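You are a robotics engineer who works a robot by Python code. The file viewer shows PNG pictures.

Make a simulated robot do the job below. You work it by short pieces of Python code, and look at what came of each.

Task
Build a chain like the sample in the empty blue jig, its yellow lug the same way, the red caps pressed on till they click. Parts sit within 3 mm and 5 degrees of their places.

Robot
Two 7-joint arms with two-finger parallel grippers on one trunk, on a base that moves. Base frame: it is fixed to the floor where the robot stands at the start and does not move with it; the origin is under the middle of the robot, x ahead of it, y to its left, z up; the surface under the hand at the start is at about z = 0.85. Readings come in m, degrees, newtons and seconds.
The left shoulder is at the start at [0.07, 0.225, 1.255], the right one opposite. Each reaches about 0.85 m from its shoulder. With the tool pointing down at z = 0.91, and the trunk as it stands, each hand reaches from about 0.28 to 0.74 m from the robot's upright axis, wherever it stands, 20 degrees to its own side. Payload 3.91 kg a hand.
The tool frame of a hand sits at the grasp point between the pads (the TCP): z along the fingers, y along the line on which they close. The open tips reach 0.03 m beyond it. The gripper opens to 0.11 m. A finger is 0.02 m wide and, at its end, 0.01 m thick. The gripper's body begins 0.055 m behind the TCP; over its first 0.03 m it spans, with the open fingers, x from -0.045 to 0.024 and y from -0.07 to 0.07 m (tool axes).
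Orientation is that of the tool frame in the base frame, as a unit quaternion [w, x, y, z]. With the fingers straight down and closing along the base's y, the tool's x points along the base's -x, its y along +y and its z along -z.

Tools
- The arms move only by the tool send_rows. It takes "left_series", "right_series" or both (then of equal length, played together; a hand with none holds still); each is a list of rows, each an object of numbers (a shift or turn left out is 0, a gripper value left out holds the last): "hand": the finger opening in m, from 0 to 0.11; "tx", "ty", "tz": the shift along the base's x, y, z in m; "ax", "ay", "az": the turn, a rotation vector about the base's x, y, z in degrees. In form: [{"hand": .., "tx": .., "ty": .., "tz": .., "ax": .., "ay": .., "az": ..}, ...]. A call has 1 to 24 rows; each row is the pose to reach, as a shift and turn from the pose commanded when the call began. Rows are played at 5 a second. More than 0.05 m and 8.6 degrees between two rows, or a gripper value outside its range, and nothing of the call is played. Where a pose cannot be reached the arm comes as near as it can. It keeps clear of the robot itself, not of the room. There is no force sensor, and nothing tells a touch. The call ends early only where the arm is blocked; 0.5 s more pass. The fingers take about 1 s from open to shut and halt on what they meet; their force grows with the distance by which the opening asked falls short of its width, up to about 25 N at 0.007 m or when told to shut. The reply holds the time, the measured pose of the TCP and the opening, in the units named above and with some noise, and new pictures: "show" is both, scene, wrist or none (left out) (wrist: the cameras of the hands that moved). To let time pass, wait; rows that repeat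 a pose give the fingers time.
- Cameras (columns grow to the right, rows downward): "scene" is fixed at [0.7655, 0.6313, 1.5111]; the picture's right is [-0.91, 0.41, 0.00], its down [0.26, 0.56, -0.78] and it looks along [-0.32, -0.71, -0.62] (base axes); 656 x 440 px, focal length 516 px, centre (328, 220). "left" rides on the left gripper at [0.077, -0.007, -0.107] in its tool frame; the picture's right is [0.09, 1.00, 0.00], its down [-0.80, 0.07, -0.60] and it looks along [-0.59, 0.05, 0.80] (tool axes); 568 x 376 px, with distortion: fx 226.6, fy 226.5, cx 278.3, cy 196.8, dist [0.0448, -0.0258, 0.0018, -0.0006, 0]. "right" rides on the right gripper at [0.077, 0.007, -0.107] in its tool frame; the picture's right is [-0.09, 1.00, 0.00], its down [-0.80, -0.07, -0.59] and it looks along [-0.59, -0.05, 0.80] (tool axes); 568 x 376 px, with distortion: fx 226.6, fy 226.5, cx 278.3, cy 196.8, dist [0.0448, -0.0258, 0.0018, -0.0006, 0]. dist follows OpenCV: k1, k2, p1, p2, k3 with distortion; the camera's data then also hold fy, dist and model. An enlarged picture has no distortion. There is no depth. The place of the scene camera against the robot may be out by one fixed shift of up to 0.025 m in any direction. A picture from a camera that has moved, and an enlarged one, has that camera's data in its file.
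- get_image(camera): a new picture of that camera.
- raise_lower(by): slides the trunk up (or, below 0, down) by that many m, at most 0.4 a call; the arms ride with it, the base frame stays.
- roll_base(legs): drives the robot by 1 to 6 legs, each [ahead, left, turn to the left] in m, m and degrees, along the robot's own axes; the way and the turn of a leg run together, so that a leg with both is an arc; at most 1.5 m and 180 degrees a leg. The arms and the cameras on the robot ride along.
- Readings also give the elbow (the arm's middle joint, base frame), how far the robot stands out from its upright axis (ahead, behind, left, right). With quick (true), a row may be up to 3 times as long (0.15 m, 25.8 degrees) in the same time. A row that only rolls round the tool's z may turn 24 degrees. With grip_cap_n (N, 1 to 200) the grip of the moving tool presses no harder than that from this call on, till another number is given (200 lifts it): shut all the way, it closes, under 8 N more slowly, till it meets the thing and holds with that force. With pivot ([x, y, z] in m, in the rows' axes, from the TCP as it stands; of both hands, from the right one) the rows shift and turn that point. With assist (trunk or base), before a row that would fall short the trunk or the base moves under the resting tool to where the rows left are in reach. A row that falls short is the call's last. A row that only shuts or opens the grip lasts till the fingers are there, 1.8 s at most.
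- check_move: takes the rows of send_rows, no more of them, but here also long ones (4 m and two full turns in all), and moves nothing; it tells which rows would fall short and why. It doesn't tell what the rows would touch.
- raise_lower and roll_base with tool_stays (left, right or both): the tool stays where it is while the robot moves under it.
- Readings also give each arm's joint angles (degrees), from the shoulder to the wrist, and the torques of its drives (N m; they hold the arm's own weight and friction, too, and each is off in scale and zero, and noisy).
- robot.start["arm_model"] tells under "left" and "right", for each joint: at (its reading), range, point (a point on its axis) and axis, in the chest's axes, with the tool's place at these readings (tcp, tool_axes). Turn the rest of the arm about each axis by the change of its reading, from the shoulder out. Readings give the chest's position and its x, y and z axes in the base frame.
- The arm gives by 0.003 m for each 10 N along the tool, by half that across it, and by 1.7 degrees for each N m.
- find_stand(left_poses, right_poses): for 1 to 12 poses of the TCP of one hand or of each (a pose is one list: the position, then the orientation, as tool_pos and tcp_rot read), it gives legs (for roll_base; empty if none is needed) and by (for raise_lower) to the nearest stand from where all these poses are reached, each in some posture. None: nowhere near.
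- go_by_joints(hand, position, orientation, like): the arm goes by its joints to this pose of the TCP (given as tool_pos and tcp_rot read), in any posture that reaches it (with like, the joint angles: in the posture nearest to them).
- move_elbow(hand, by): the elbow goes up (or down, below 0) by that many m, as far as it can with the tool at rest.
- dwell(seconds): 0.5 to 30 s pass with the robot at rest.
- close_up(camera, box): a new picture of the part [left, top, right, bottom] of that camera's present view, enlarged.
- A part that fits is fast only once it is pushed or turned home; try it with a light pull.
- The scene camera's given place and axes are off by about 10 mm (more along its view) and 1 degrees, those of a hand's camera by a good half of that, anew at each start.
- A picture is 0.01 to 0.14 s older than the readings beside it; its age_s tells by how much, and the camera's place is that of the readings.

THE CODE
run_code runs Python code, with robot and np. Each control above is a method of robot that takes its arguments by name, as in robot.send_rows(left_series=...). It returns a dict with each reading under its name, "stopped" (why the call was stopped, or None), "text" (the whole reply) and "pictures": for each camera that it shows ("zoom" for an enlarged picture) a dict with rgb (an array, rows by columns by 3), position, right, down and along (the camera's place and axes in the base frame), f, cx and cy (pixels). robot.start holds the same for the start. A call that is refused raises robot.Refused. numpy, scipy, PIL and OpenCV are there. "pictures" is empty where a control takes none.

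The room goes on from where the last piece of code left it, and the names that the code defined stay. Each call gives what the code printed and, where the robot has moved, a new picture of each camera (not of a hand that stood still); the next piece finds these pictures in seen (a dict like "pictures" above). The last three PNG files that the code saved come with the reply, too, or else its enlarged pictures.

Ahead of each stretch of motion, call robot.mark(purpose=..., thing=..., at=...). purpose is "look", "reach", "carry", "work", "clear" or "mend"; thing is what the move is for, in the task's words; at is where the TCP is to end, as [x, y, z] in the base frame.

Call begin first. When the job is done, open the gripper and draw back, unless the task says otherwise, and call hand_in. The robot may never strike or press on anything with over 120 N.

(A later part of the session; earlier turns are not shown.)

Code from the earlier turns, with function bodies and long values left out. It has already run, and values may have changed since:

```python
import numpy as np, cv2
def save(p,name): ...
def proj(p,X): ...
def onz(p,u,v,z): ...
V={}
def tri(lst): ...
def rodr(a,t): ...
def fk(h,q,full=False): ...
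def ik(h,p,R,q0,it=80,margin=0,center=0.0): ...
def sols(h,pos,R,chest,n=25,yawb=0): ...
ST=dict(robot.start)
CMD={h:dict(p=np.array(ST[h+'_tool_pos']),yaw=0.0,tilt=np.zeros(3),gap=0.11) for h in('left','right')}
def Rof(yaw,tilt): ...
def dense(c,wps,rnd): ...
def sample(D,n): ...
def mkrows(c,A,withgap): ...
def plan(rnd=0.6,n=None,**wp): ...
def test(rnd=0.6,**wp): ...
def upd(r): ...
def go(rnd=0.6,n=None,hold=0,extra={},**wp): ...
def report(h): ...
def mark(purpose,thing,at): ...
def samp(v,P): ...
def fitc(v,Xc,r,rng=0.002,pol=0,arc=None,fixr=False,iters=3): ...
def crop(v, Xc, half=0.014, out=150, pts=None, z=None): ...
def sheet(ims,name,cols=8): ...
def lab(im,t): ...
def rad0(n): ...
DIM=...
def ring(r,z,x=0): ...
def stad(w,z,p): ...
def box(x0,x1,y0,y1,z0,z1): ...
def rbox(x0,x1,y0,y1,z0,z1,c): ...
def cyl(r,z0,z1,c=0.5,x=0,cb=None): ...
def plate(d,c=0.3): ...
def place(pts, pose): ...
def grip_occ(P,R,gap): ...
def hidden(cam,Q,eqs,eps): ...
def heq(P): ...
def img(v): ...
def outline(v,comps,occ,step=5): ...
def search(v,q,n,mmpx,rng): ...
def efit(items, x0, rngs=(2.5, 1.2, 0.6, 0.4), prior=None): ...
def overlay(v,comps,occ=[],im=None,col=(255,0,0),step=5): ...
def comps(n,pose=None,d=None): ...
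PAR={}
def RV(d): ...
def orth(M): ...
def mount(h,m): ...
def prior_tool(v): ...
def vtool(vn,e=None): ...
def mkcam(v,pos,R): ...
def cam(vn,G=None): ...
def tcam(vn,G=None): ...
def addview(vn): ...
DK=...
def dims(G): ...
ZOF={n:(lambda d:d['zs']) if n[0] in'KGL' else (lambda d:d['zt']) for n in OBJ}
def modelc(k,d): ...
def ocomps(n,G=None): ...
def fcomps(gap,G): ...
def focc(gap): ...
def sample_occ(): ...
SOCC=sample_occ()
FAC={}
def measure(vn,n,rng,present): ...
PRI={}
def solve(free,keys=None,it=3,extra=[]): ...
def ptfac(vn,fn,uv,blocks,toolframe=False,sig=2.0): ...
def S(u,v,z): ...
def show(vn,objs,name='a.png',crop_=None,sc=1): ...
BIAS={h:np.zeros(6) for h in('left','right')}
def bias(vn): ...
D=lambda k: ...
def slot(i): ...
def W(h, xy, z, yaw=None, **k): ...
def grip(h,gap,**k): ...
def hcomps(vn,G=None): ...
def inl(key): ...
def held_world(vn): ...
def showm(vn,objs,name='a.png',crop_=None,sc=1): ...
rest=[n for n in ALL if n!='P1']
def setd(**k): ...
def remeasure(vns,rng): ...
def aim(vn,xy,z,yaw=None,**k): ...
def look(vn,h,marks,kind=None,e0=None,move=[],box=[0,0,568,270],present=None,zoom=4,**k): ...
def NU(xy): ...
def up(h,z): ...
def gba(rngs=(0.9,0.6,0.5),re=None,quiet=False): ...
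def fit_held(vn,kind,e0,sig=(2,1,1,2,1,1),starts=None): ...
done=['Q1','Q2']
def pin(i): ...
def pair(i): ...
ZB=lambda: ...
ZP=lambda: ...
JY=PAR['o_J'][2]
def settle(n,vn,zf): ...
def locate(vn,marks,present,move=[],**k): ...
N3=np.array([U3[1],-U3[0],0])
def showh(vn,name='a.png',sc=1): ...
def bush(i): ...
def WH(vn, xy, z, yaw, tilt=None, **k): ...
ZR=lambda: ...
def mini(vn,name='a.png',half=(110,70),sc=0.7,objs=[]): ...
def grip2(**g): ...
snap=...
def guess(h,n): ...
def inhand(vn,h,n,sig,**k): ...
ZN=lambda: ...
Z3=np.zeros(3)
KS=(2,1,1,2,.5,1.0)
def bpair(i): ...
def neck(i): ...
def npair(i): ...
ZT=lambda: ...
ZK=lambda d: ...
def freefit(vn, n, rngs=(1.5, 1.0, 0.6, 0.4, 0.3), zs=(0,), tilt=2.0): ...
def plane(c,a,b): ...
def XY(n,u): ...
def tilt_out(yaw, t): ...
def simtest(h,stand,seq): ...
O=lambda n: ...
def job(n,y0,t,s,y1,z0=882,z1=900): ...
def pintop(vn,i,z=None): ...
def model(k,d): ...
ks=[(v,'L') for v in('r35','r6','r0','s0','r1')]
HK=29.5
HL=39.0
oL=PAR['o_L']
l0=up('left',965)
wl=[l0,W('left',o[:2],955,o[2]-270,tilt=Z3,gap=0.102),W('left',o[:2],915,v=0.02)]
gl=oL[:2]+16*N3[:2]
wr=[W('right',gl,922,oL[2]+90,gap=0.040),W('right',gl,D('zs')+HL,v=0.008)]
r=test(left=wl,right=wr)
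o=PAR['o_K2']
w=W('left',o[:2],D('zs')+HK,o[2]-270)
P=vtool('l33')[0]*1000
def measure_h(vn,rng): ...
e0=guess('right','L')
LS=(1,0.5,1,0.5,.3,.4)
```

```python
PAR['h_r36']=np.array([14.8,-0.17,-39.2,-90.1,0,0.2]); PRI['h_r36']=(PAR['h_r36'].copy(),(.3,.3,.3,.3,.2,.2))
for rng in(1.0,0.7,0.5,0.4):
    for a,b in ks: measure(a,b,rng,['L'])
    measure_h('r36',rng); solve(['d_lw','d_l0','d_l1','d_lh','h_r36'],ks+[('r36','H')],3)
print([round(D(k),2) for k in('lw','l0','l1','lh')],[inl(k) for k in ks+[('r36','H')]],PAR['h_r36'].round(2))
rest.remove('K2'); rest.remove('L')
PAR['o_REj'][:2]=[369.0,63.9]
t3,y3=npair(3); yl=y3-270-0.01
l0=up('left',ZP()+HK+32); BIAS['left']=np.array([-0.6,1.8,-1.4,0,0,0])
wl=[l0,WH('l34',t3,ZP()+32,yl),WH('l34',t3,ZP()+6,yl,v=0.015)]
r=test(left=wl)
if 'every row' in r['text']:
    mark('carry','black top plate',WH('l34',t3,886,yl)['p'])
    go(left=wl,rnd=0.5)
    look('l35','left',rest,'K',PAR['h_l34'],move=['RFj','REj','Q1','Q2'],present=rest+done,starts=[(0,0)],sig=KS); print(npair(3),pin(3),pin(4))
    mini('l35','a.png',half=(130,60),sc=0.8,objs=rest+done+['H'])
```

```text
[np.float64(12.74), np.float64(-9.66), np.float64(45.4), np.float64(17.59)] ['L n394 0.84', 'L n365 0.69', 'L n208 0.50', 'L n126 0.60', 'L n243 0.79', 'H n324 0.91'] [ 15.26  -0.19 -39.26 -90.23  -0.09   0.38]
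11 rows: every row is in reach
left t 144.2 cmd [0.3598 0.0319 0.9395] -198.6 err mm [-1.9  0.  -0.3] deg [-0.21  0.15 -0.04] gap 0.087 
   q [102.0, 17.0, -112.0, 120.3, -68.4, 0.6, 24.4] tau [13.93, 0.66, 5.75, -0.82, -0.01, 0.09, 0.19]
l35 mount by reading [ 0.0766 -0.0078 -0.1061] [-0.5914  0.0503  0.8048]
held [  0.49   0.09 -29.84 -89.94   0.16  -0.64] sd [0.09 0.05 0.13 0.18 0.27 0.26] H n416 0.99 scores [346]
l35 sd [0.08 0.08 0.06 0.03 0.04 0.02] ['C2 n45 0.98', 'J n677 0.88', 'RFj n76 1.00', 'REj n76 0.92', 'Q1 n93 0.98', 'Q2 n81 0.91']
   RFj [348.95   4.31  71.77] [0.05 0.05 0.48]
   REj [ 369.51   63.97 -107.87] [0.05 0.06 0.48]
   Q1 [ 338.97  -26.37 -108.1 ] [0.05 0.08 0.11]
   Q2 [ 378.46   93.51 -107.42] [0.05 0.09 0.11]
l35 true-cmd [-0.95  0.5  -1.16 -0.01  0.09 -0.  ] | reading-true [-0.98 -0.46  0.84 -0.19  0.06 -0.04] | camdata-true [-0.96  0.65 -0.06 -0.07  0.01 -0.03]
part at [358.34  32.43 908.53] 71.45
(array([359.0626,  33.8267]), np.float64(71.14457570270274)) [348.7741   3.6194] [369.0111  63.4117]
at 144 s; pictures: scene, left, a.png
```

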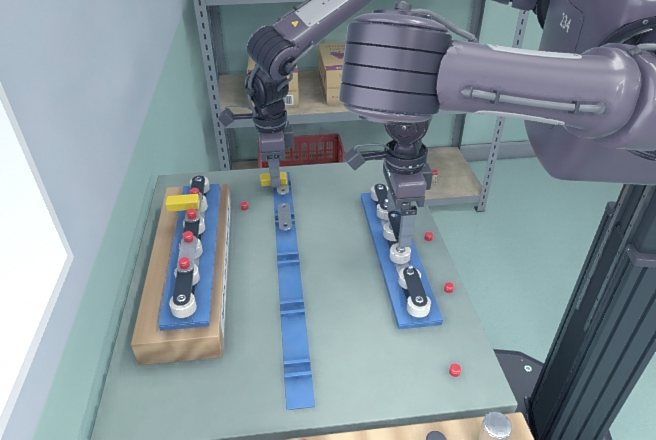

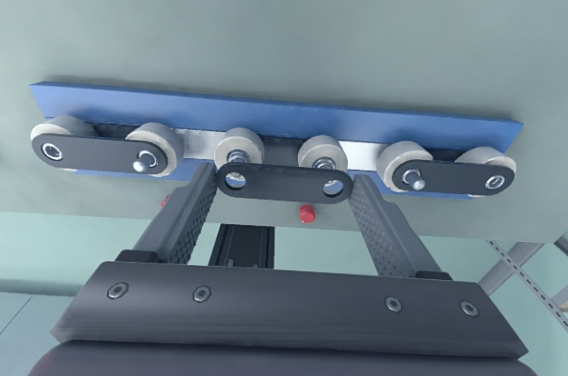

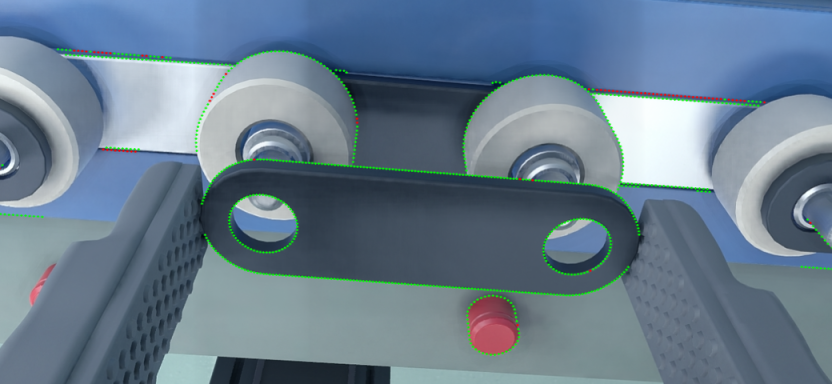

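```python
t3,y3=npair(3); y3=(y3+JY)/2-0.1
go(left=[aim('l35',t3-[0.2,0.5],ZN()+2.2,y3,v=0.008)])
look('l36','left',rest,'K',PAR['h_l34'],move=['RFj','REj','Q1','Q2'],present=rest+done,starts=[(0,0)],sig=KS); print(npair(3),ZN())
mini('l36','a.png',half=(80,35),sc=1.2)
```

```text
aim: shift [  0.52   0.9  -17.47] turn -0.08 part tilt [ 0.75 -0.04]
left t 145.4 cmd [0.3604 0.0328 0.9221] -198.7 err mm [-1.8  0.3 -0.1] deg [-0.21  0.15  0.03] gap 0.087 
   q [100.0, 16.7, -113.8, 119.1, -67.1, -1.8, 23.4] tau [14.11, -0.12, 5.73, -0.56, -0.06, -0.08, 0.27]
l36 mount by reading [ 0.0765 -0.0084 -0.1059] [-0.5915  0.0507  0.8047]
held [  0.47   0.08 -29.81 -89.98   0.15  -0.8 ] sd [0.09 0.06 0.14 0.19 0.28 0.27] H n416 0.93 scores [309]
l36 sd [0.06 0.06 0.05 0.03 0.04 0.02] ['C2 n48 0.94', 'J n729 0.90', 'RFj n61 1.00', 'REj n61 0.93', 'Q1 n104 1.00', 'Q2 n110 0.88']
   RFj [348.97   4.3   71.77] [0.05 0.05 0.48]
   REj [ 369.52   63.95 -107.89] [0.04 0.06 0.48]
   Q1 [ 338.99  -26.39 -108.17] [0.05 0.06 0.07]
   Q2 [ 378.47   93.51 -107.43] [0.05 0.07 0.09]
l36 true-cmd [-0.56  0.96 -1.19 -0.05  0.09  0.08] | reading-true [-1.2  -0.62  1.14 -0.15  0.06 -0.04] | camdata-true [-1.21  1.04  0.05 -0.01  0.02  0.03]
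part at [359.28  33.77 891.05] 71.42
(array([359.083 ,  33.8084]), np.float64(71.16979080143199)) 888.8530361479832
at 145 s; pictures: scene, left, a.png
```

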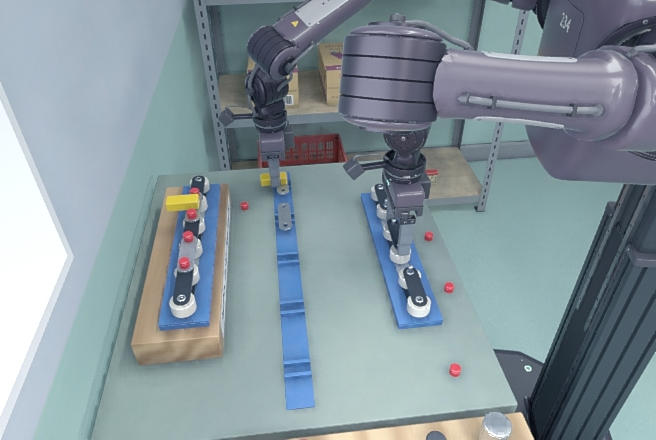

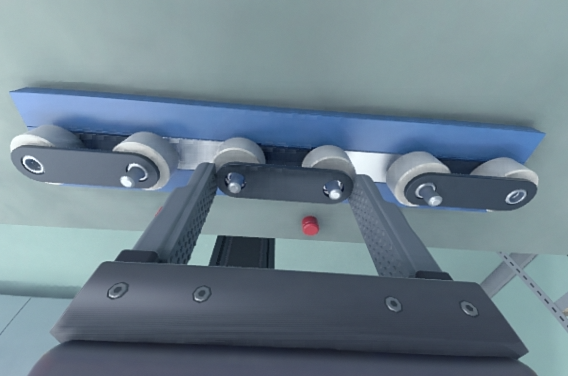

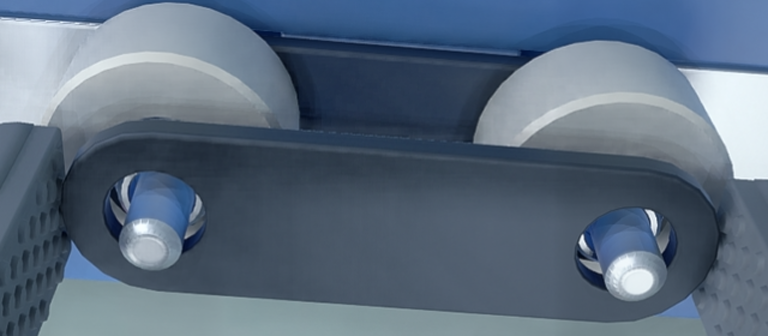

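```python
t3,y3=npair(3)
go(left=[aim('l36',t3,886.3,y3+0.1,v=0.004)])
look('l37','left',rest,'K',PAR['h_l34'],present=rest+done,starts=[(0,0)],sig=KS)
if held_world('l37')[0][2]<887.6:
    done.append(settle('K2','l37',ZK))
    mark('clear','black top plate',up('left',965)['p']); grip('left',0.096)
    look('l38','left',rest,present=rest+done); c,y=freefit('l38','K2j',zs=(0,1.3)); PAR['o_K2j']=np.r_[c[:2],y]
    mini('l38','a.png',half=(80,35),sc=1.0)
```

```text
aim: shift [-0.19  0.04 -4.75] turn -0.15 part tilt [ 0.9  -0.06]
left t 146.2 cmd [0.3602 0.0328 0.9173] -198.8 err mm [-1.2  0.7 -0.1] deg [-0.09  0.13  0.18] gap 0.087 
   q [99.4, 16.5, -114.2, 118.8, -66.8, -2.4, 23.1] tau [14.31, -0.12, 5.8, -0.3, -0.05, -0.05, 0.24]
l37 mount by reading [ 0.0764 -0.0065 -0.1061] [-0.5909  0.0522  0.8051]
held [  0.48   0.02 -29.84 -89.93   0.16  -0.82] sd [0.1  0.06 0.14 0.2  0.31 0.27] H n415 0.93 scores [302]
l37 sd [0.06 0.07 0.06 0.03 0.04 0.02] ['C2 n49 1.00', 'J n829 0.91']
l37 true-cmd [-0.46  1.29 -1.12  0.    0.05  0.22] | reading-true [-0.7  -0.59  1.02 -0.1   0.08 -0.03] | camdata-true [-1.36 -0.93  0.1  -0.05  0.02  0.06]
part at [359.22  34.23 886.35] 71.46
left grip -> 0.0962 t 147.0 None
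l38 mount by reading [ 0.0764 -0.0065 -0.1061] [-0.5913  0.0517  0.8047]
l38 sd [0.06 0.07 0.06 0.03 0.04 0.02] ['C2 n49 1.00', 'J n820 0.92']
l38 true-cmd [-0.69  1.03 -1.34  0.03  0.07  0.21] | reading-true [-0.67 -0.63  1.03 -0.13  0.06 -0.03] | camdata-true [-1.37 -0.89  0.15 -0.05  0.03  0.06]
held [  0.2    0.17 -30.9  -89.93   0.17  -0.8 ] sd [0.09 0.08 0.14 0.27 0.41 0.29] H n425 0.82 scores [300, 298, 297, 239, 223, 150]
K2j at [359.19  33.75 885.07] 71.46 tilt [ 0.88 -0.13] seat 885.15
at 147 s; pictures: scene, left, a.png
```

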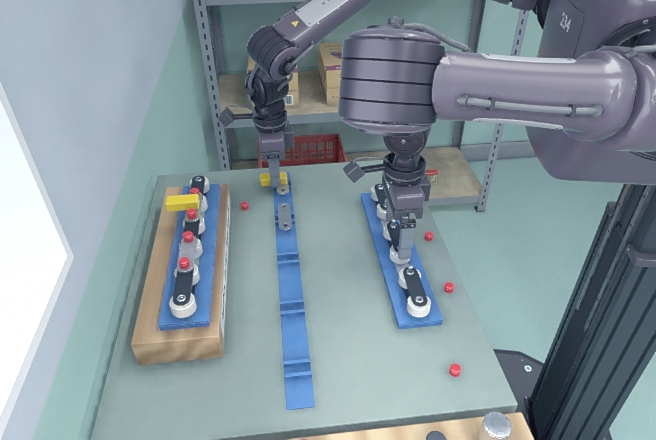

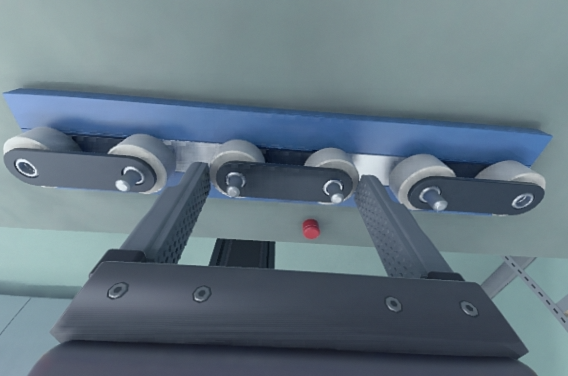

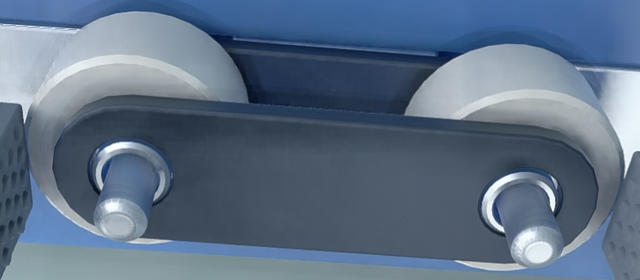

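```python
PAR['h_r36']=np.array([15.05,-0.18,-39.25,-90.2,-0.05,0.3])
t2,y2=pair(2); yr=y2+90.2
l0=up('left',965); r0=up('right',ZP()+HL+32); BIAS['right']=np.array([-0.3,0.2,-0.6,0,0,0])
wl=[l0,W('left',XY(385,425),975,gap=0.034)]
wr=[r0,dict(p=r0['p'],v=0.0001),WH('r36',t2,ZP()+32,yr,v=0.03),WH('r36',t2,ZP()+5.5,yr,v=0.015)]
r=test(left=wl,right=wr)
if 'every row' in r['text']:
    mark('carry','lug plate',WH('r36',t2,889.2,yr)['p'])
    go(left=wl,right=wr,rnd=0.5)
    look('r38','right',rest+['K1j','K2j','RBj','REj'],'L',PAR['h_r36'],present=rest+done,starts=[(0,0),(.5,0),(-.5,0)],sig=LS); print(pair(2))
    mini('r38','a.png',half=(170,80),sc=0.8,objs=rest+done+['H'])
```

```text
14 rows: every row is in reach
left t 151.0 cmd [0.4991 0.2826 0.9763] -198.8 err mm [-2.8  1.4 -0.4] deg [-0.32  0.17  0.07] gap 0.0344 
   q [118.6, 84.3, -123.2, 134.7, -84.5, -1.3, -27.4] tau [7.36, -4.23, 5.05, -0.41, 0.0, -0.07, 0.18]
right t 151.0 cmd [ 0.3535 -0.0314  0.9476] 162.0 err mm [-0.   0.9  0.3] deg [-0.11  0.02  0.03] gap 0.0249 
   q [102.4, 17.0, -111.0, 115.0, -69.5, 3.5, -7.4] tau [15.22, 0.32, 7.01, -1.76, 0.04, 0.22, 0.1]
r38 mount by reading [ 0.0781  0.0072 -0.1049] [-0.5942 -0.0526  0.8026]
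held [ 15.3   -0.26 -39.27 -90.21  -0.17   0.34] sd [0.08 0.05 0.11 0.06 0.12 0.21] H n257 0.88 scores [174, 174, 174]
r38 sd [0.06 0.06 0.04 0.02 0.04 0.01] ['C3 n44 1.00', 'J n629 0.92', 'K1j n207 0.76', 'K2j n156 0.85', 'RBj n96 0.57', 'REj n80 1.00']
r38 true-cmd [ 0.44  1.49 -0.71 -0.07  0.07 -0.01] | reading-true [-0.49 -0.58  1.   -0.04 -0.05  0.04] | camdata-true [ 0.18 -0.93 -0.89  0.08  0.09  0.09]
part at [339.46 -25.   907.64] 71.81
(array([338.9871, -26.3947]), np.float64(71.82705023553194))
at 151 s; pictures: scene, right, left, a.png
```

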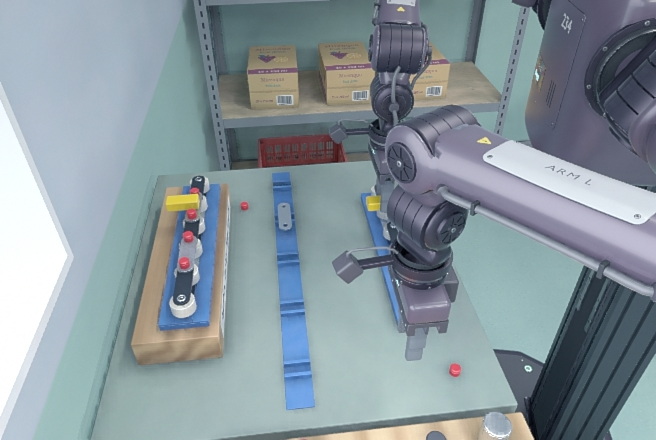

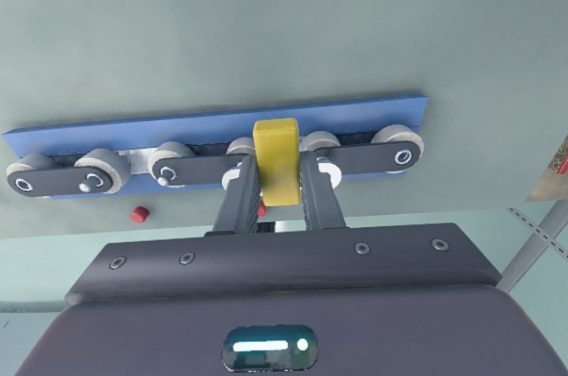

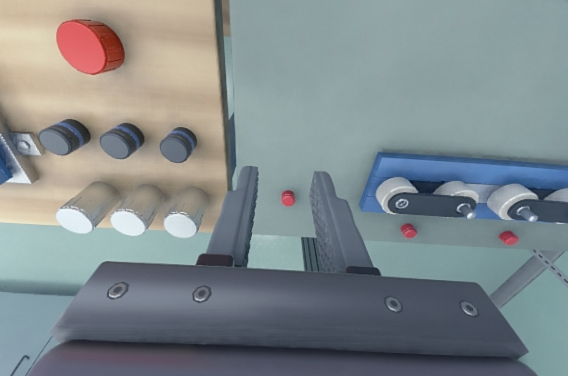

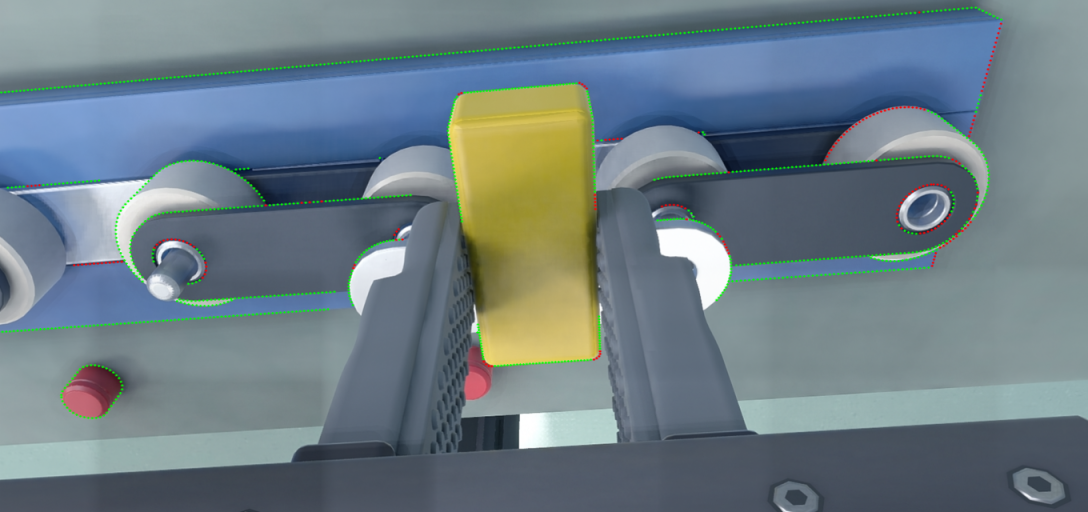

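```python
t2,y2=pair(2); ZG=lambda:ZB()+D('hb')+D('t')
go(right=[aim('r38',t2,ZP()+1.5,y2,v=0.003),aim('r38',t2,ZG()+0.3,y2,v=0.005)],rnd=0.3)
look('r39','right',rest,'L',PAR['h_r38'],present=rest+done,starts=[(0,0),(.5,0),(-.5,0)],sig=LS); print(pair(2),ZG())
mini('r39','a.png',half=(90,65),sc=0.9)
```

```text
aim: shift [-0.47 -1.4  -3.87] turn 0.02 part tilt [-0.31  0.01]
aim: shift [ -0.47  -1.4  -18.21] turn 0.02 part tilt [-0.31  0.01]
right t 152.5 cmd [ 0.3531 -0.0328  0.9294] 162.0 err mm [ 0.3  1.5 -0.8] deg [-0.1   0.13 -0.11] gap 0.0249 
   q [100.3, 16.6, -112.7, 113.6, -68.1, 1.4, -8.6] tau [14.27, -0.35, 6.14, -1.83, -0.16, 0.02, 0.15]
r39 mount by reading [ 0.078  0.008 -0.107] [-0.5928 -0.0532  0.8036]
held [ 15.29  -0.26 -39.23 -90.24  -0.2    0.29] sd [0.09 0.05 0.12 0.06 0.12 0.22] H n258 0.87 scores [169, 168, 168]
r39 sd [0.12 0.15 0.11 0.05 0.07 0.02] ['C3 n25 1.00', 'J n629 0.95']
r39 true-cmd [ 1.13  1.17 -0.77  0.03  0.16 -0.06] | reading-true [-0.8   0.34 -0.04 -0.12 -0.03 -0.05] | camdata-true [-0.3  -0.72  0.1   0.    0.02 -0.  ]
part at [339.63 -26.64 889.45] 71.75
(array([338.9871, -26.3947]), np.float64(71.82705023553194)) 889.1271521709605
at 153 s; pictures: scene, right, a.png
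```

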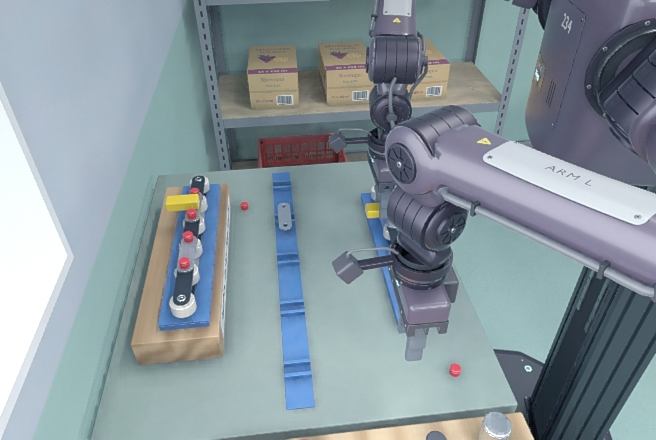

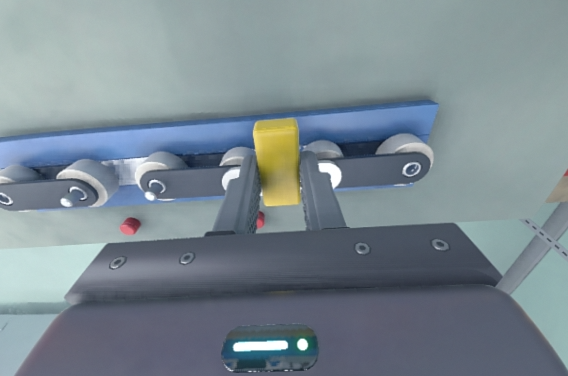

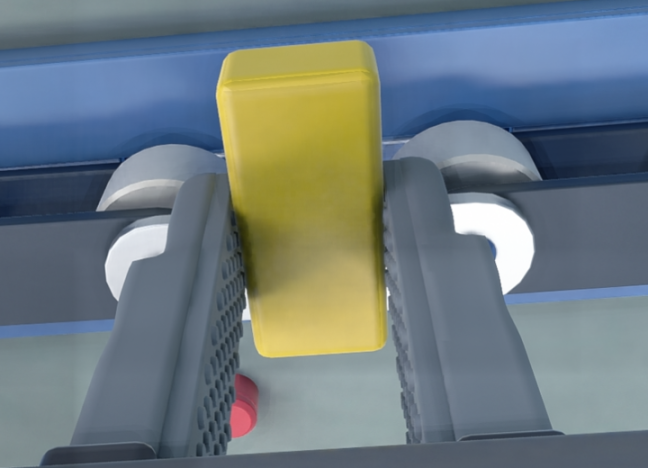

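```python
ZGf=lambda d:d['zj']+d['tw']+d['hb']+d['t']
done.append(settle('L','r39',ZGf))
o=PAR['o_G']; r0=up('right',965)
mark('clear','lug plate',r0['p']); grip('right',0.031)
r1=up('right',950); BIAS['right']=np.array([0.8,0.6,-1.0,0,0,0])
mark('reach','grey top plate',W('right',o[:2],D('zs')+HK)['p'])
go(right=[dict(r1,v=0.015),r0,W('right',o[:2],955,o[2]+90,gap=0.102),W('right',o[:2],915,v=0.02)],rnd=0.4)
look('r40','right',['G','C1'],present=rest+done)
mini('r40','a.png',half=(200,100),sc=0.4,objs=rest)
```

```text
right grip -> 0.0313 t 153.3 None
right t 156.3 cmd [ 0.5106 -0.1442  0.916 ] 161.9 err mm [1.6 0.6 1.3] deg [-0.3   0.28  0.25] gap 0.1014 
   q [97.5, 5.5, -120.0, 67.8, -65.4, 17.6, -39.8] tau [19.83, 0.48, 5.74, -3.5, 0.07, 0.29, 0.07]
r40 mount by reading [ 0.0766  0.006  -0.1056] [-0.5937 -0.0547  0.8029]
r40 sd [0.1  0.11 0.08 0.09 0.08 0.03] ['G n275 0.97', 'C1 n48 1.00']
r40 true-cmd [ 2.06  1.19  0.07 -0.16  0.41  0.23] | reading-true [-0.46 -0.56  1.23 -0.14 -0.13  0.02] | camdata-true [-0.7   0.92  0.05  0.04 -0.03 -0.03]
at 156 s; pictures: scene, right, a.png
```

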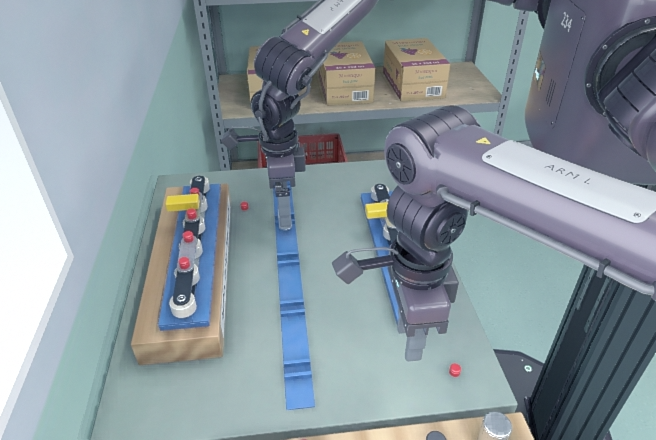

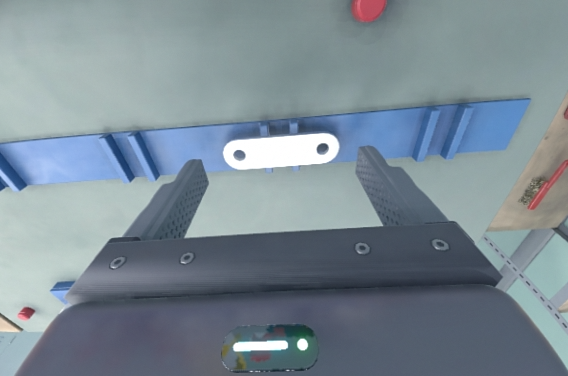

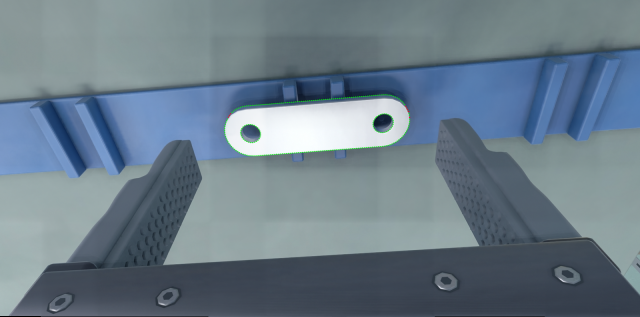

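```python
o=PAR['o_G']; BIAS['right'][:3]=[1.5,1.0,-0.3]
w=W('right',o[:2],D('zs')+HK,o[2]+90); mark('reach','grey top plate',w['p'])
go(right=[w])
look('r41','right',['G','C1'],present=rest+done); P=vtool('r41')[0]*1000; print('tips below plate',D('zs')-(P[2]-30),'tool-part',P[:2]-o[:2])
if -0.6<D('zs')-(P[2]-30)<3:
    grip('right',0.083); inhand('r42','right','G',KS); showm('r42',['H'],'a.png',None,0.5)
    t4,y4=pair(4); test(right=[up('right',965),W('right',t4,965,y4+90),W('right',t4,920)])
```

```text
right t 157.2 cmd [ 0.5099 -0.1446  0.8889] 161.7 err mm [ 1.9 -1.2  0.9] deg [-0.28  0.39  0.48] gap 0.1014 
   q [94.4, 4.6, -121.3, 65.1, -63.3, 16.4, -40.7] tau [20.02, 0.45, 5.76, -3.14, 0.12, 0.11, 0.15]
r41 mount by reading [ 0.0767  0.0063 -0.106 ] [-0.5918 -0.0558  0.8042]
r41 sd [0.06 0.07 0.06 0.08 0.08 0.03] ['G n310 0.98', 'C1 n56 1.00']
r41 true-cmd [ 2.91 -1.03 -0.72 -0.13  0.42  0.44] | reading-true [-1.   -0.14  1.59 -0.16 -0.03  0.04] | camdata-true [-0.97  1.14  0.68  0.06 -0.08 -0.01]
tips below plate 0.9230413058752447 tool-part [ 1.4081 -2.0326]
right grip -> 0.0875 t 157.9 None
r42 mount by reading [ 0.0769  0.0065 -0.1048] [-0.5915 -0.0521  0.8046]
guess [  1.78   0.   -29.08 -90.21  -0.25   0.36]
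held [  1.39  -0.18 -29.66 -89.93  -0.1    0.  ] sd [0.07 0.05 0.12 0.16 0.27 0.26] H n468 0.99 scores [421, 420, 420, 420, 420, 419, 419, 271]
11 rows: every row is in reach
at 158 s; pictures: scene, right, a.png
```

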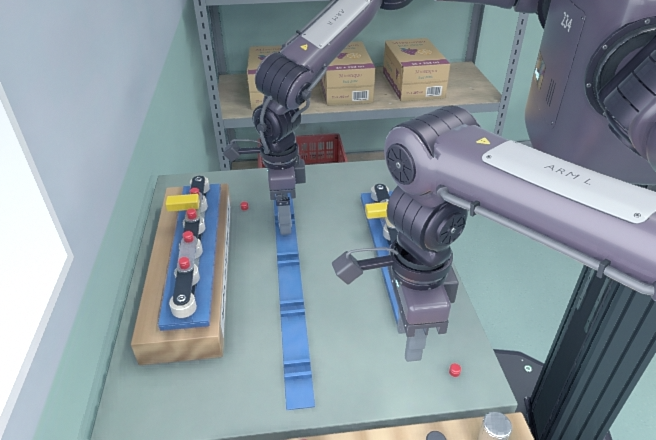

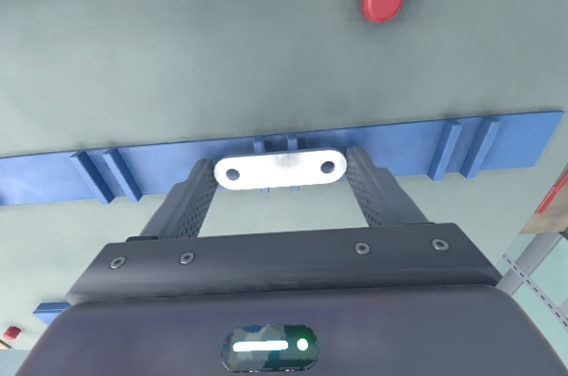

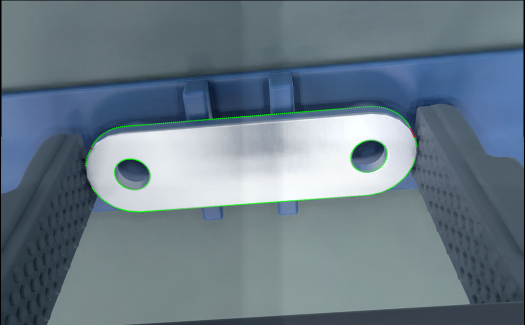

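```python
rest.remove('G'); t4,y4=pair(4); yr=y4+270-0.07-180+0; yr=y4+90+180 if y4<0 else y4+90
r0=up('right',ZP()+HK+34); BIAS['right']=np.array([0.6,1.2,-0.7,0,0,0])
mark('carry','grey top plate',WH('r42',t4,891.5,yr)['p'])
go(right=[r0,WH('r42',t4,ZP()+34,yr),WH('r42',t4,ZP()+6,yr,v=0.015)],rnd=0.5)
look('r43','right',rest,'G',PAR['h_r42'],move=['K2j','K3j','Lj'],present=rest+done,starts=[(0,0)],sig=KS); print(pair(4))
mini('r43','a.png',half=(200,80),sc=0.7,objs=rest+done+['H'])
```

```text
right t 160.8 cmd [0.3791 0.0917 0.9386] 162.6 err mm [-1.1  0.7  0.6] deg [-0.02 -0.11  0.18] gap 0.0872 
   q [101.5, -6.2, -108.6, 103.4, -68.1, 6.4, 4.4] tau [14.19, 1.97, 7.16, -1.89, 0.13, 0.09, 0.1]
r43 mount by reading [ 0.0771  0.0071 -0.1061] [-0.5933 -0.0532  0.8033]
held [  1.43  -0.19 -29.74 -89.95  -0.14  -0.15] sd [0.08 0.05 0.14 0.18 0.29 0.29] H n370 0.97 scores [322]
r43 sd [0.08 0.06 0.07 0.03 0.05 0.01] ['C3 n44 0.95', 'C4 n56 1.00', 'J n495 0.81', 'K2j n118 0.91', 'K3j n189 0.95', 'Lj n384 0.45']
   K2j [359.34  33.62  71.42] [0.06 0.08 0.06]
   K3j [397.4  154.14  71.33] [0.05 0.07 0.07]
   Lj [339.58 -26.79  71.98] [0.09 0.09 0.11]
r43 true-cmd [-0.32  1.22 -0.18  0.04 -0.03  0.1 ] | reading-true [-0.81 -0.54  0.75 -0.05 -0.09  0.08] | camdata-true [-0.93 -0.44  0.07  0.01  0.02  0.01]
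part at [377.52  93.57 908.71] 72.72
(array([378.4665,  93.5058]), np.float64(72.57334631066158))
at 161 s; pictures: scene, right, a.png
```

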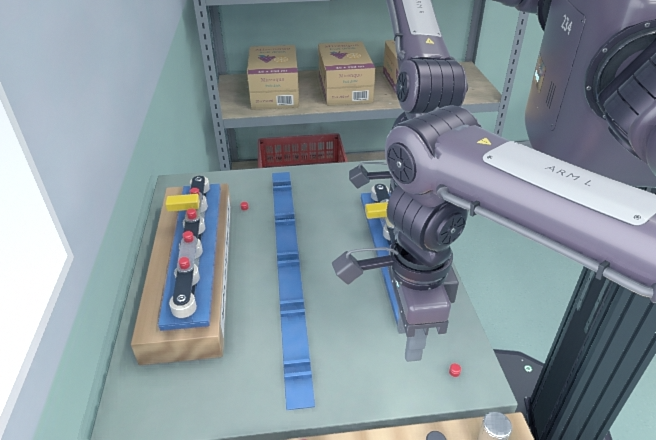

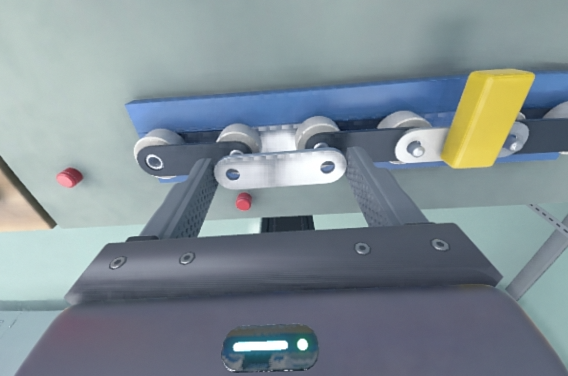

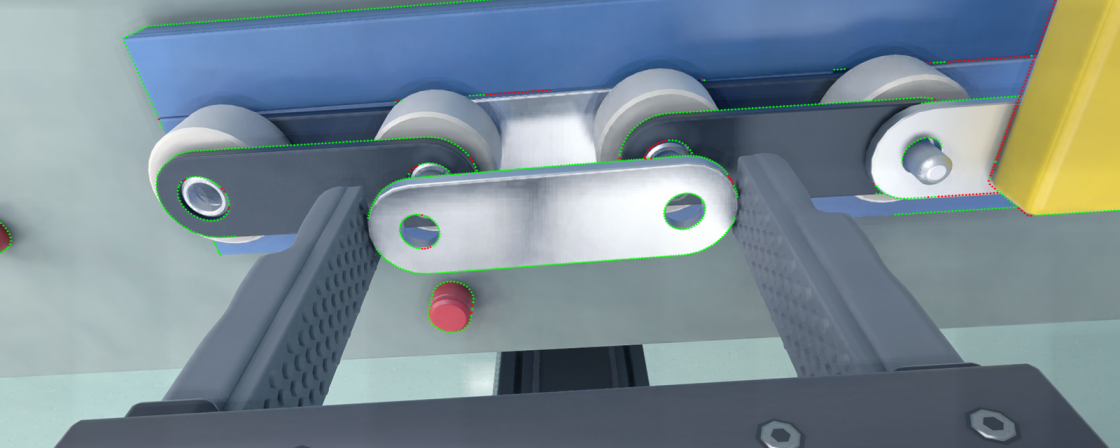

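```python
t4,y4=pair(4); t4=t4-[0.15,0]
go(right=[aim('r43',t4,ZP()+1.5,y4,v=0.003),aim('r43',t4,ZG()+2.4,y4,v=0.005)],rnd=0.3)
look('r44','right',rest,'G',PAR['h_r42'],present=rest+done,starts=[(0,0)],sig=KS)
if held_world('r44')[0][2]<ZG()+4.5 and abs(PAR['h_r44'][4:]).max()<3:
    done.append(settle('G','r44',ZGf))
    mark('clear','grey top plate',up('right',965)['p']); grip('right',0.096)
    look('r45','right',rest,present=rest+done); c,y=freefit('r45','Gj',zs=(0,1.3)); PAR['o_Gj']=np.r_[c[:2],y]
    mini('r45','a.png',half=(200,70),sc=0.7)
else: mini('r44','a.png',half=(100,50),sc=1,objs=['H'])
```

```text
aim: shift [ 0.8  -0.06 -4.95] turn -0.15 part tilt [ 0.08 -0.22]
aim: shift [  0.8   -0.06 -17.19] turn -0.15 part tilt [ 0.08 -0.22]
right t 162.4 cmd [0.3799 0.0917 0.9214] 162.4 err mm [-0.6  0.   0.2] deg [-0.02 -0.11  0.19] gap 0.0872 
   q [99.7, -6.9, -110.6, 101.8, -66.8, 4.9, 3.6] tau [14.16, 1.07, 6.64, -2.35, -0.05, -0.01, 0.04]
r44 mount by reading [ 0.0781  0.0059 -0.1062] [-0.5938 -0.0526  0.8029]
held [  1.4   -0.18 -29.55 -89.96  -0.12  -1.11] sd [0.08 0.05 0.14 0.17 0.29 0.29] H n362 0.97 scores [318]
r44 sd [0.07 0.06 0.1  0.03 0.06 0.01] ['C3 n35 1.00', 'C4 n60 1.00', 'J n557 0.86']
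r44 true-cmd [ 0.16  0.98 -0.13  0.08  0.01  0.18] | reading-true [-0.79 -0.94  0.29 -0.09 -0.12  0.02] | camdata-true [ 0.37 -0.04 -0.25 -0.03  0.02 -0.  ]
part at [378.8   93.27 891.77] 72.64
right grip -> 0.0961 t 163.2 None
r45 mount by reading [ 0.0779  0.0074 -0.1077] [-0.5933 -0.0531  0.8033]
r45 sd [0.07 0.06 0.1  0.03 0.06 0.01] ['C3 n34 0.94', 'C4 n60 1.00', 'J n606 0.89']
r45 true-cmd [-0.03  0.01 -0.15  0.1   0.1   0.18] | reading-true [-0.8  -0.17 -0.39 -0.1  -0.1   0.02] | camdata-true [-0.26 -0.59  0.47 -0.01 -0.   -0.01]
held [  1.74  -1.28 -32.32 -90.63  -0.18  -0.35] sd [0.08 0.06 0.13 0.21 0.36 0.3 ] H n377 0.96 scores [326, 325, 325, 325, 280, 125]
Gj at [378.56  93.47 888.98] 71.98 tilt [ 0.37 -0.37] seat 889.13
at 163 s; pictures: scene, right, a.png
```

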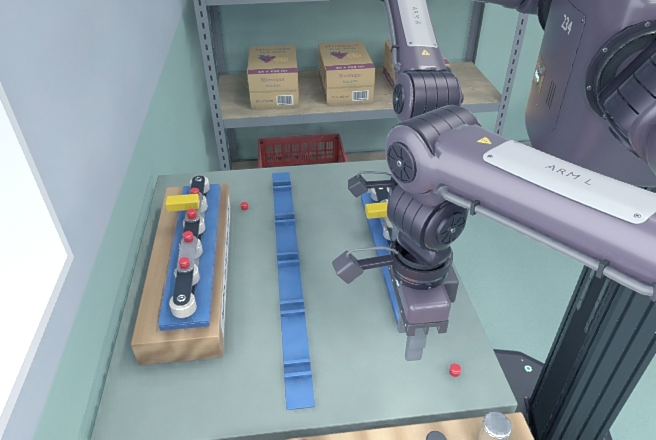

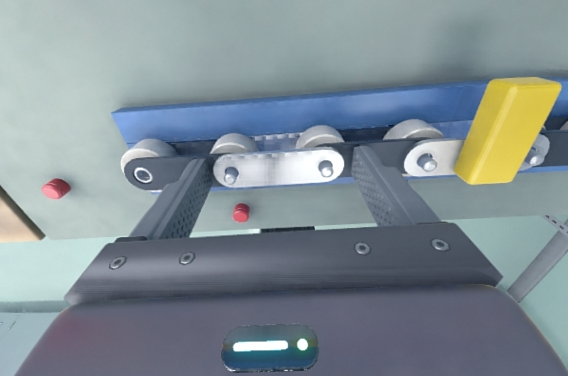

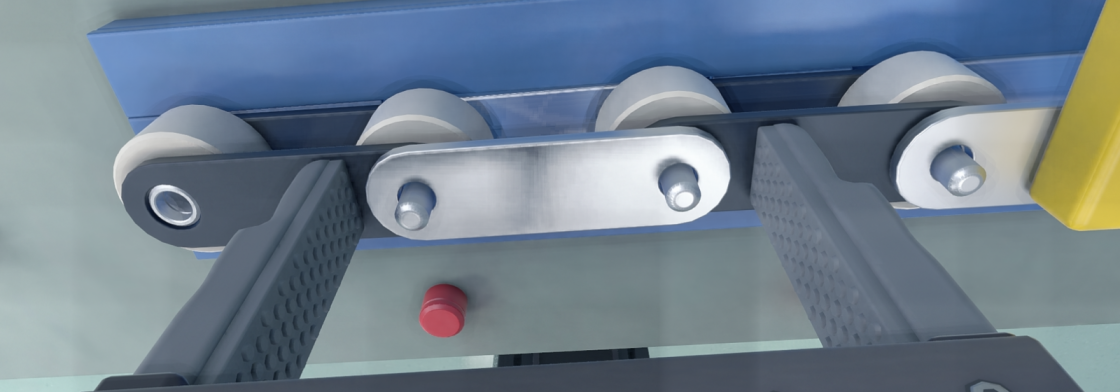

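```python
DIM.update(za=937.,zb=941.); setd(za=938.5,zb=942.5)
for k in('za','zb'): PRI['d_'+k]=(PAR['d_'+k].copy(),[5.])
keepS=list(SOCC); SOCC.clear(); dk=dict(DK); DK['G']=DK['G']+['za']; DK['L']=DK['L']+['za']; DK['C']=DK['C']+['zb']
s=cam('s0')
cs={2:(418,203),3:(406,287),4:(391,379),5:(376,483)}
for i,uv in cs.items(): PAR['o_Cs%d'%i]=np.r_[onz(s,uv[0]*1.25,uv[1]*1.25,0.955)[:2]*1000,0]; ZOF['Cs%d'%i]=lambda d:d['zb']
PAR['o_Gs']=np.r_[(PAR['o_Cs4']+PAR['o_Cs5'])[:2]/2,JY]; PAR['o_Ls']=np.r_[(PAR['o_Cs2']+PAR['o_Cs3'])[:2]/2,JY]; ZOF['Gs']=ZOF['Ls']=lambda d:d['za']
so=['Gs','Ls','Cs2','Cs3','Cs4','Cs5']; ks=[(v,n) for v in('s0','r0','l0') for n in so]
for rng in(2.5,2,1.5,1,0.7,0.5):
    for a,b in ks: measure(a,b,rng,so)
    sd=solve(['d_za','d_zb']+['o_'+n for n in so],ks,3)
print('plate top',D('za')+D('t'),'cap bottom',D('zb'),sd['d_za'],sd['d_zb'],[inl(k) for k in ks if k in FAC])
print([NU(PAR['o_'+n]).round(1) for n in so])
showm('s0',so,'a.png',[350,200,650,700],1.1)
SOCC.extend(keepS); DK.update(dk)
def simtest2(h,stand,seq):
    # like simtest, from the present stand
    bx,by,bh=ST['robot x, y, heading']; b=np.r_[XY(*stand[:2]),0]/1000; Rb=RV([0,0,bh-stand[2]]); A=[]; prev=np.r_[CMD[h]['p'],CMD[h]['yaw'],0,0,0,0]
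    for xy,z,yaw,t in seq:
        cur=np.r_[Rb@(np.r_[xy,z]/1000-b)+[bx,by,0],yaw+bh-stand[2],0,0,0,0]; k=int(np.ceil(max(1e-3,abs(cur[3]-prev[3]))/80))
        A+=[prev+(cur-prev)*(i+1)/k for i in range(k)]; prev=cur
    t=robot.check_move(**{h+'_series':mkrows(CMD[h],np.array(A),False)})['text']
    return 'ok' if 'every row' in t else '/%d '%len(A)+t.split('short: ')[1].split('; with assist')[0][:120]
for stand in[(-28,185,-13),(-40,175,-13)]:
    print(stand)
    for h,n,y0,s_,y1 in[('right','C1',-5,2,72),('right','C2',72,3,72),('left','C3',-198,4,-198),('left','C4',-198,5,-198)]:
        print('  ',h,n,simtest2(h,stand,job(n,y0,0,s_,y1,880,915)))
```

```text
plate top 943.5878486962868 cap bottom 944.0276992254342 [0.0673] [0.0467] ['Gs n87 0.79', 'Ls n136 0.66', 'Cs2 n20 0.70', 'Cs3 n34 0.88', 'Cs4 n36 0.81', 'Cs5 n38 1.00', 'Ls n82 0.71', 'Cs2 n26 0.85', 'Ls n103 0.67', 'Cs2 n33 0.79', 'Cs3 n31 0.97']
[array([691.1, 206.4]), array([691. ,  80.3]), array([691. ,  48.7]), array([691. , 111.9]), array([691. , 174.9]), array([691. , 238.2])]
(-28, 185, -13)
   right C1 /7 row 3, 4, 5, 6 (row 3: joint 3, 7 at its end (1 is at the shoulder); short by 0.029 m and 53.0 degrees; another posture 
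   right C2 ok
   left C3 /5 row 1, 2, 3, 4, 5 (row 1: the arm would meet the other arm; short by 0.145 m and 9.0 degrees; the last pose is in reach 
   left C4 /5 row 4, 5 (row 4: the arm would meet the other arm; short by 0.159 m and 0.0 degrees; the last pose is in reach with the 
(-40, 175, -13)
   right C1 /7 row 3, 4, 5, 6 (row 3: joint 3, 7 at its end (1 is at the shoulder); short by 0.029 m and 53.0 degrees; another posture 
   right C2 ok
   left C3 /5 row 1, 2, 3, 4, 5 (row 1: the arm would meet the other arm; short by 0.137 m and 9.0 degrees; the last pose is in reach 
   left C4 /5 row 4, 5 (row 4: the arm would meet the other arm; short by 0.147 m and 0.0 degrees; the last pose is in reach with the
at 163 s; pictures: scene, a.png
```

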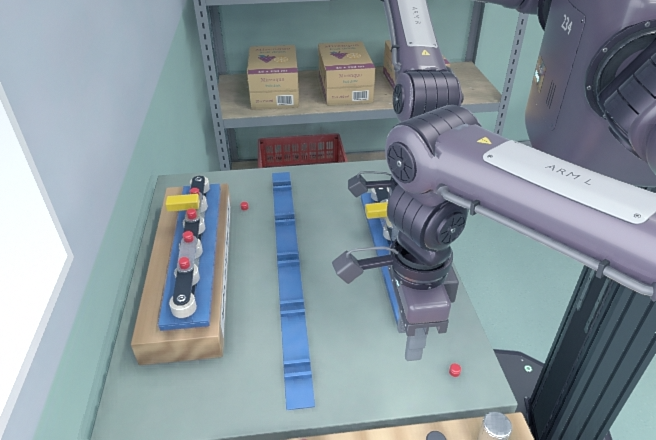

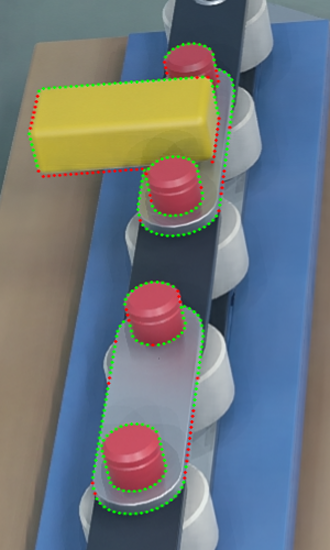

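```python
mark('clear','grey top plate',up('right',960)['p'])
go(right=[dict(up('right',960),gap=0.080)])
o=PAR['o_C2']; mark('reach','red caps',np.r_[o[:2],881]/1000)
r=robot.roll_base(legs=[[-0.0296,-0.0113,18.8]],tool_stays='both'); upd(r); print(r['stopped'],ST['robot x, y, heading'])
for h in CMD: report(h)
save(robot.get_image(camera='scene')['pictures']['scene'],'a.png')
```

```text
right t 164.2 cmd [0.3799 0.0917 0.9601] 162.4 err mm [-0.1  2.  -0. ] deg [0.   0.   0.19] gap 0.0804 
   q [103.3, -5.4, -106.0, 104.0, -70.1, 8.7, 4.5] tau [13.37, 1.19, 6.98, -2.62, 0.06, 0.24, 0.13]
None [0.0267, 0.1811, -13.2]
left t 167.5 cmd [0.4991 0.2826 0.9763] -198.8 err mm [-3.4  0.9 -0.2] deg [-0.21  0.15  0.3 ] gap 0.0344 
   q [113.6, 46.1, -122.2, 114.6, -69.8, 8.8, -30.1] tau [14.35, -2.13, 6.11, -1.5, -0.04, -0.05, 0.21]
right t 167.5 cmd [0.3799 0.0917 0.9601] 162.4 err mm [-1.8  0.3 -1.1] deg [-0.06  0.36 -0.03] gap 0.0804 
   q [103.5, 14.1, -109.2, 113.2, -70.5, 6.0, 12.4] tau [14.52, 0.27, 6.88, -2.05, 0.01, 0.21, 0.08]
at 168 s; pictures: scene, right, a.png
```

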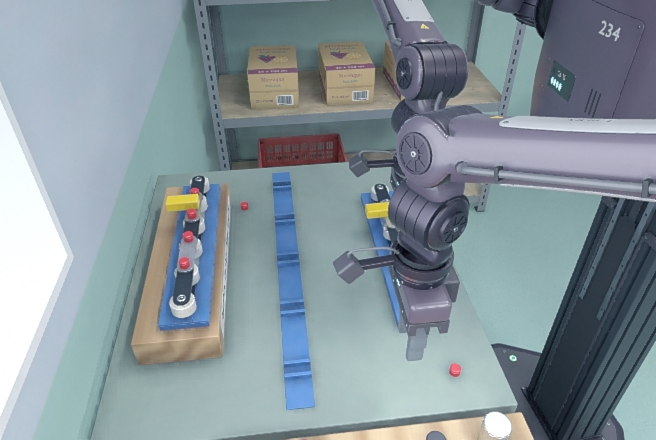

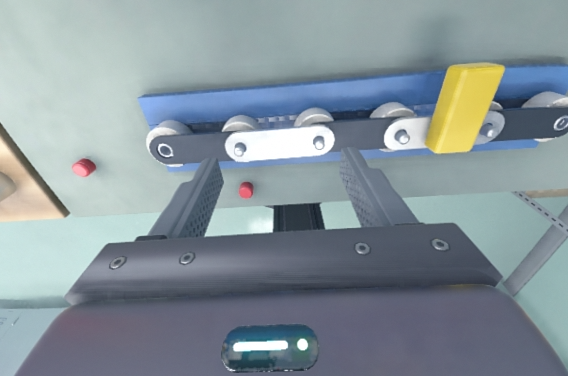

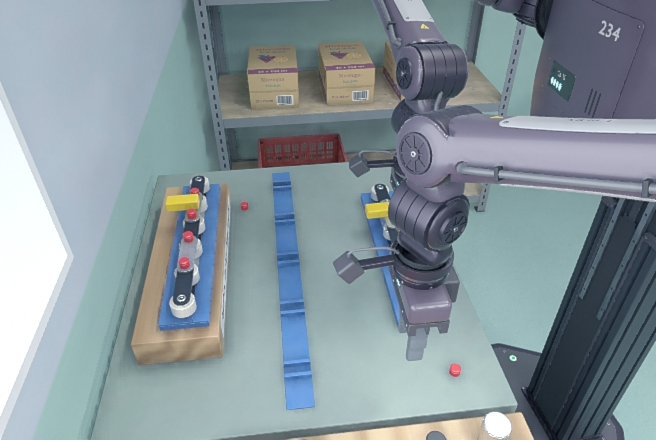

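```python
p=tri([(cam('l0'),(1666,370)),(cam('s0'),(1631*1.25,1138*1.25))])*1000; print('jar top',NU(p),p[2])
look('r46','right',rest,move=['Gj','K3j','K2j'],present=rest+done)
ims=[]; PT={}
for i in(2,3,4,5): PT[i],im=pintop('r46',i); ims.append(im)
sheet(ims,'a.png')
HC=34.0; o2=PAR['o_C2']; o4=PAR['o_C4']; BIAS['left']=np.array([-3.0,1.5,-1.3,0,0,0.2])
wr=[W('right',o2[:2],955,72,gap=0.030),W('right',o2[:2],905,v=0.02)]
wl=[W('left',o4[:2],950,JY-270,gap=0.030),W('left',o4[:2],905,v=0.02)]
test(left=wl+[W('left',o4[:2],881)],right=wr+[W('right',o2[:2],881)])
```

```text
jar top [289.7618 525.5263] 896.2151770075722
r46 mount by reading [ 0.0767  0.0065 -0.1074] [-0.5917 -0.05    0.8046]
r46 sd [0.12 0.08 0.09 0.03 0.06 0.01] ['C3 n41 1.00', 'C4 n51 1.00', 'J n579 0.80', 'Gj n213 0.98', 'K3j n166 0.95', 'K2j n103 0.83']
   Gj [378.49  93.32  72.59] [0.07 0.07 0.07]
   K3j [397.46 154.21  71.46] [0.06 0.09 0.08]
   K2j [359.51  33.3   71.32] [0.11 0.26 0.08]
r46 true-cmd [-0.86  1.26 -0.7  -0.07  0.34  0.07] | reading-true [-0.97 -0.91 -0.44  0.01  0.02 -0.1 ] | camdata-true [-1.22 -0.61 -0.03 -0.04  0.03  0.03]
pin 2 top [328.88 -56.75] r 2.49 q 0.47 model [329.15 -56.37]
pin 3 top [349.12   3.78] r 2.05 q 0.74 model [348.83   3.58]
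pin 4 top [369.11  63.38] r 2.01 q 1.0 model [369.02  63.41]
pin 5 top [387.97 123.78] r 2.61 q 0.73 model [387.91 123.6 ]
16 rows: every row is in reach
at 168 s; pictures: scene, a.png
```

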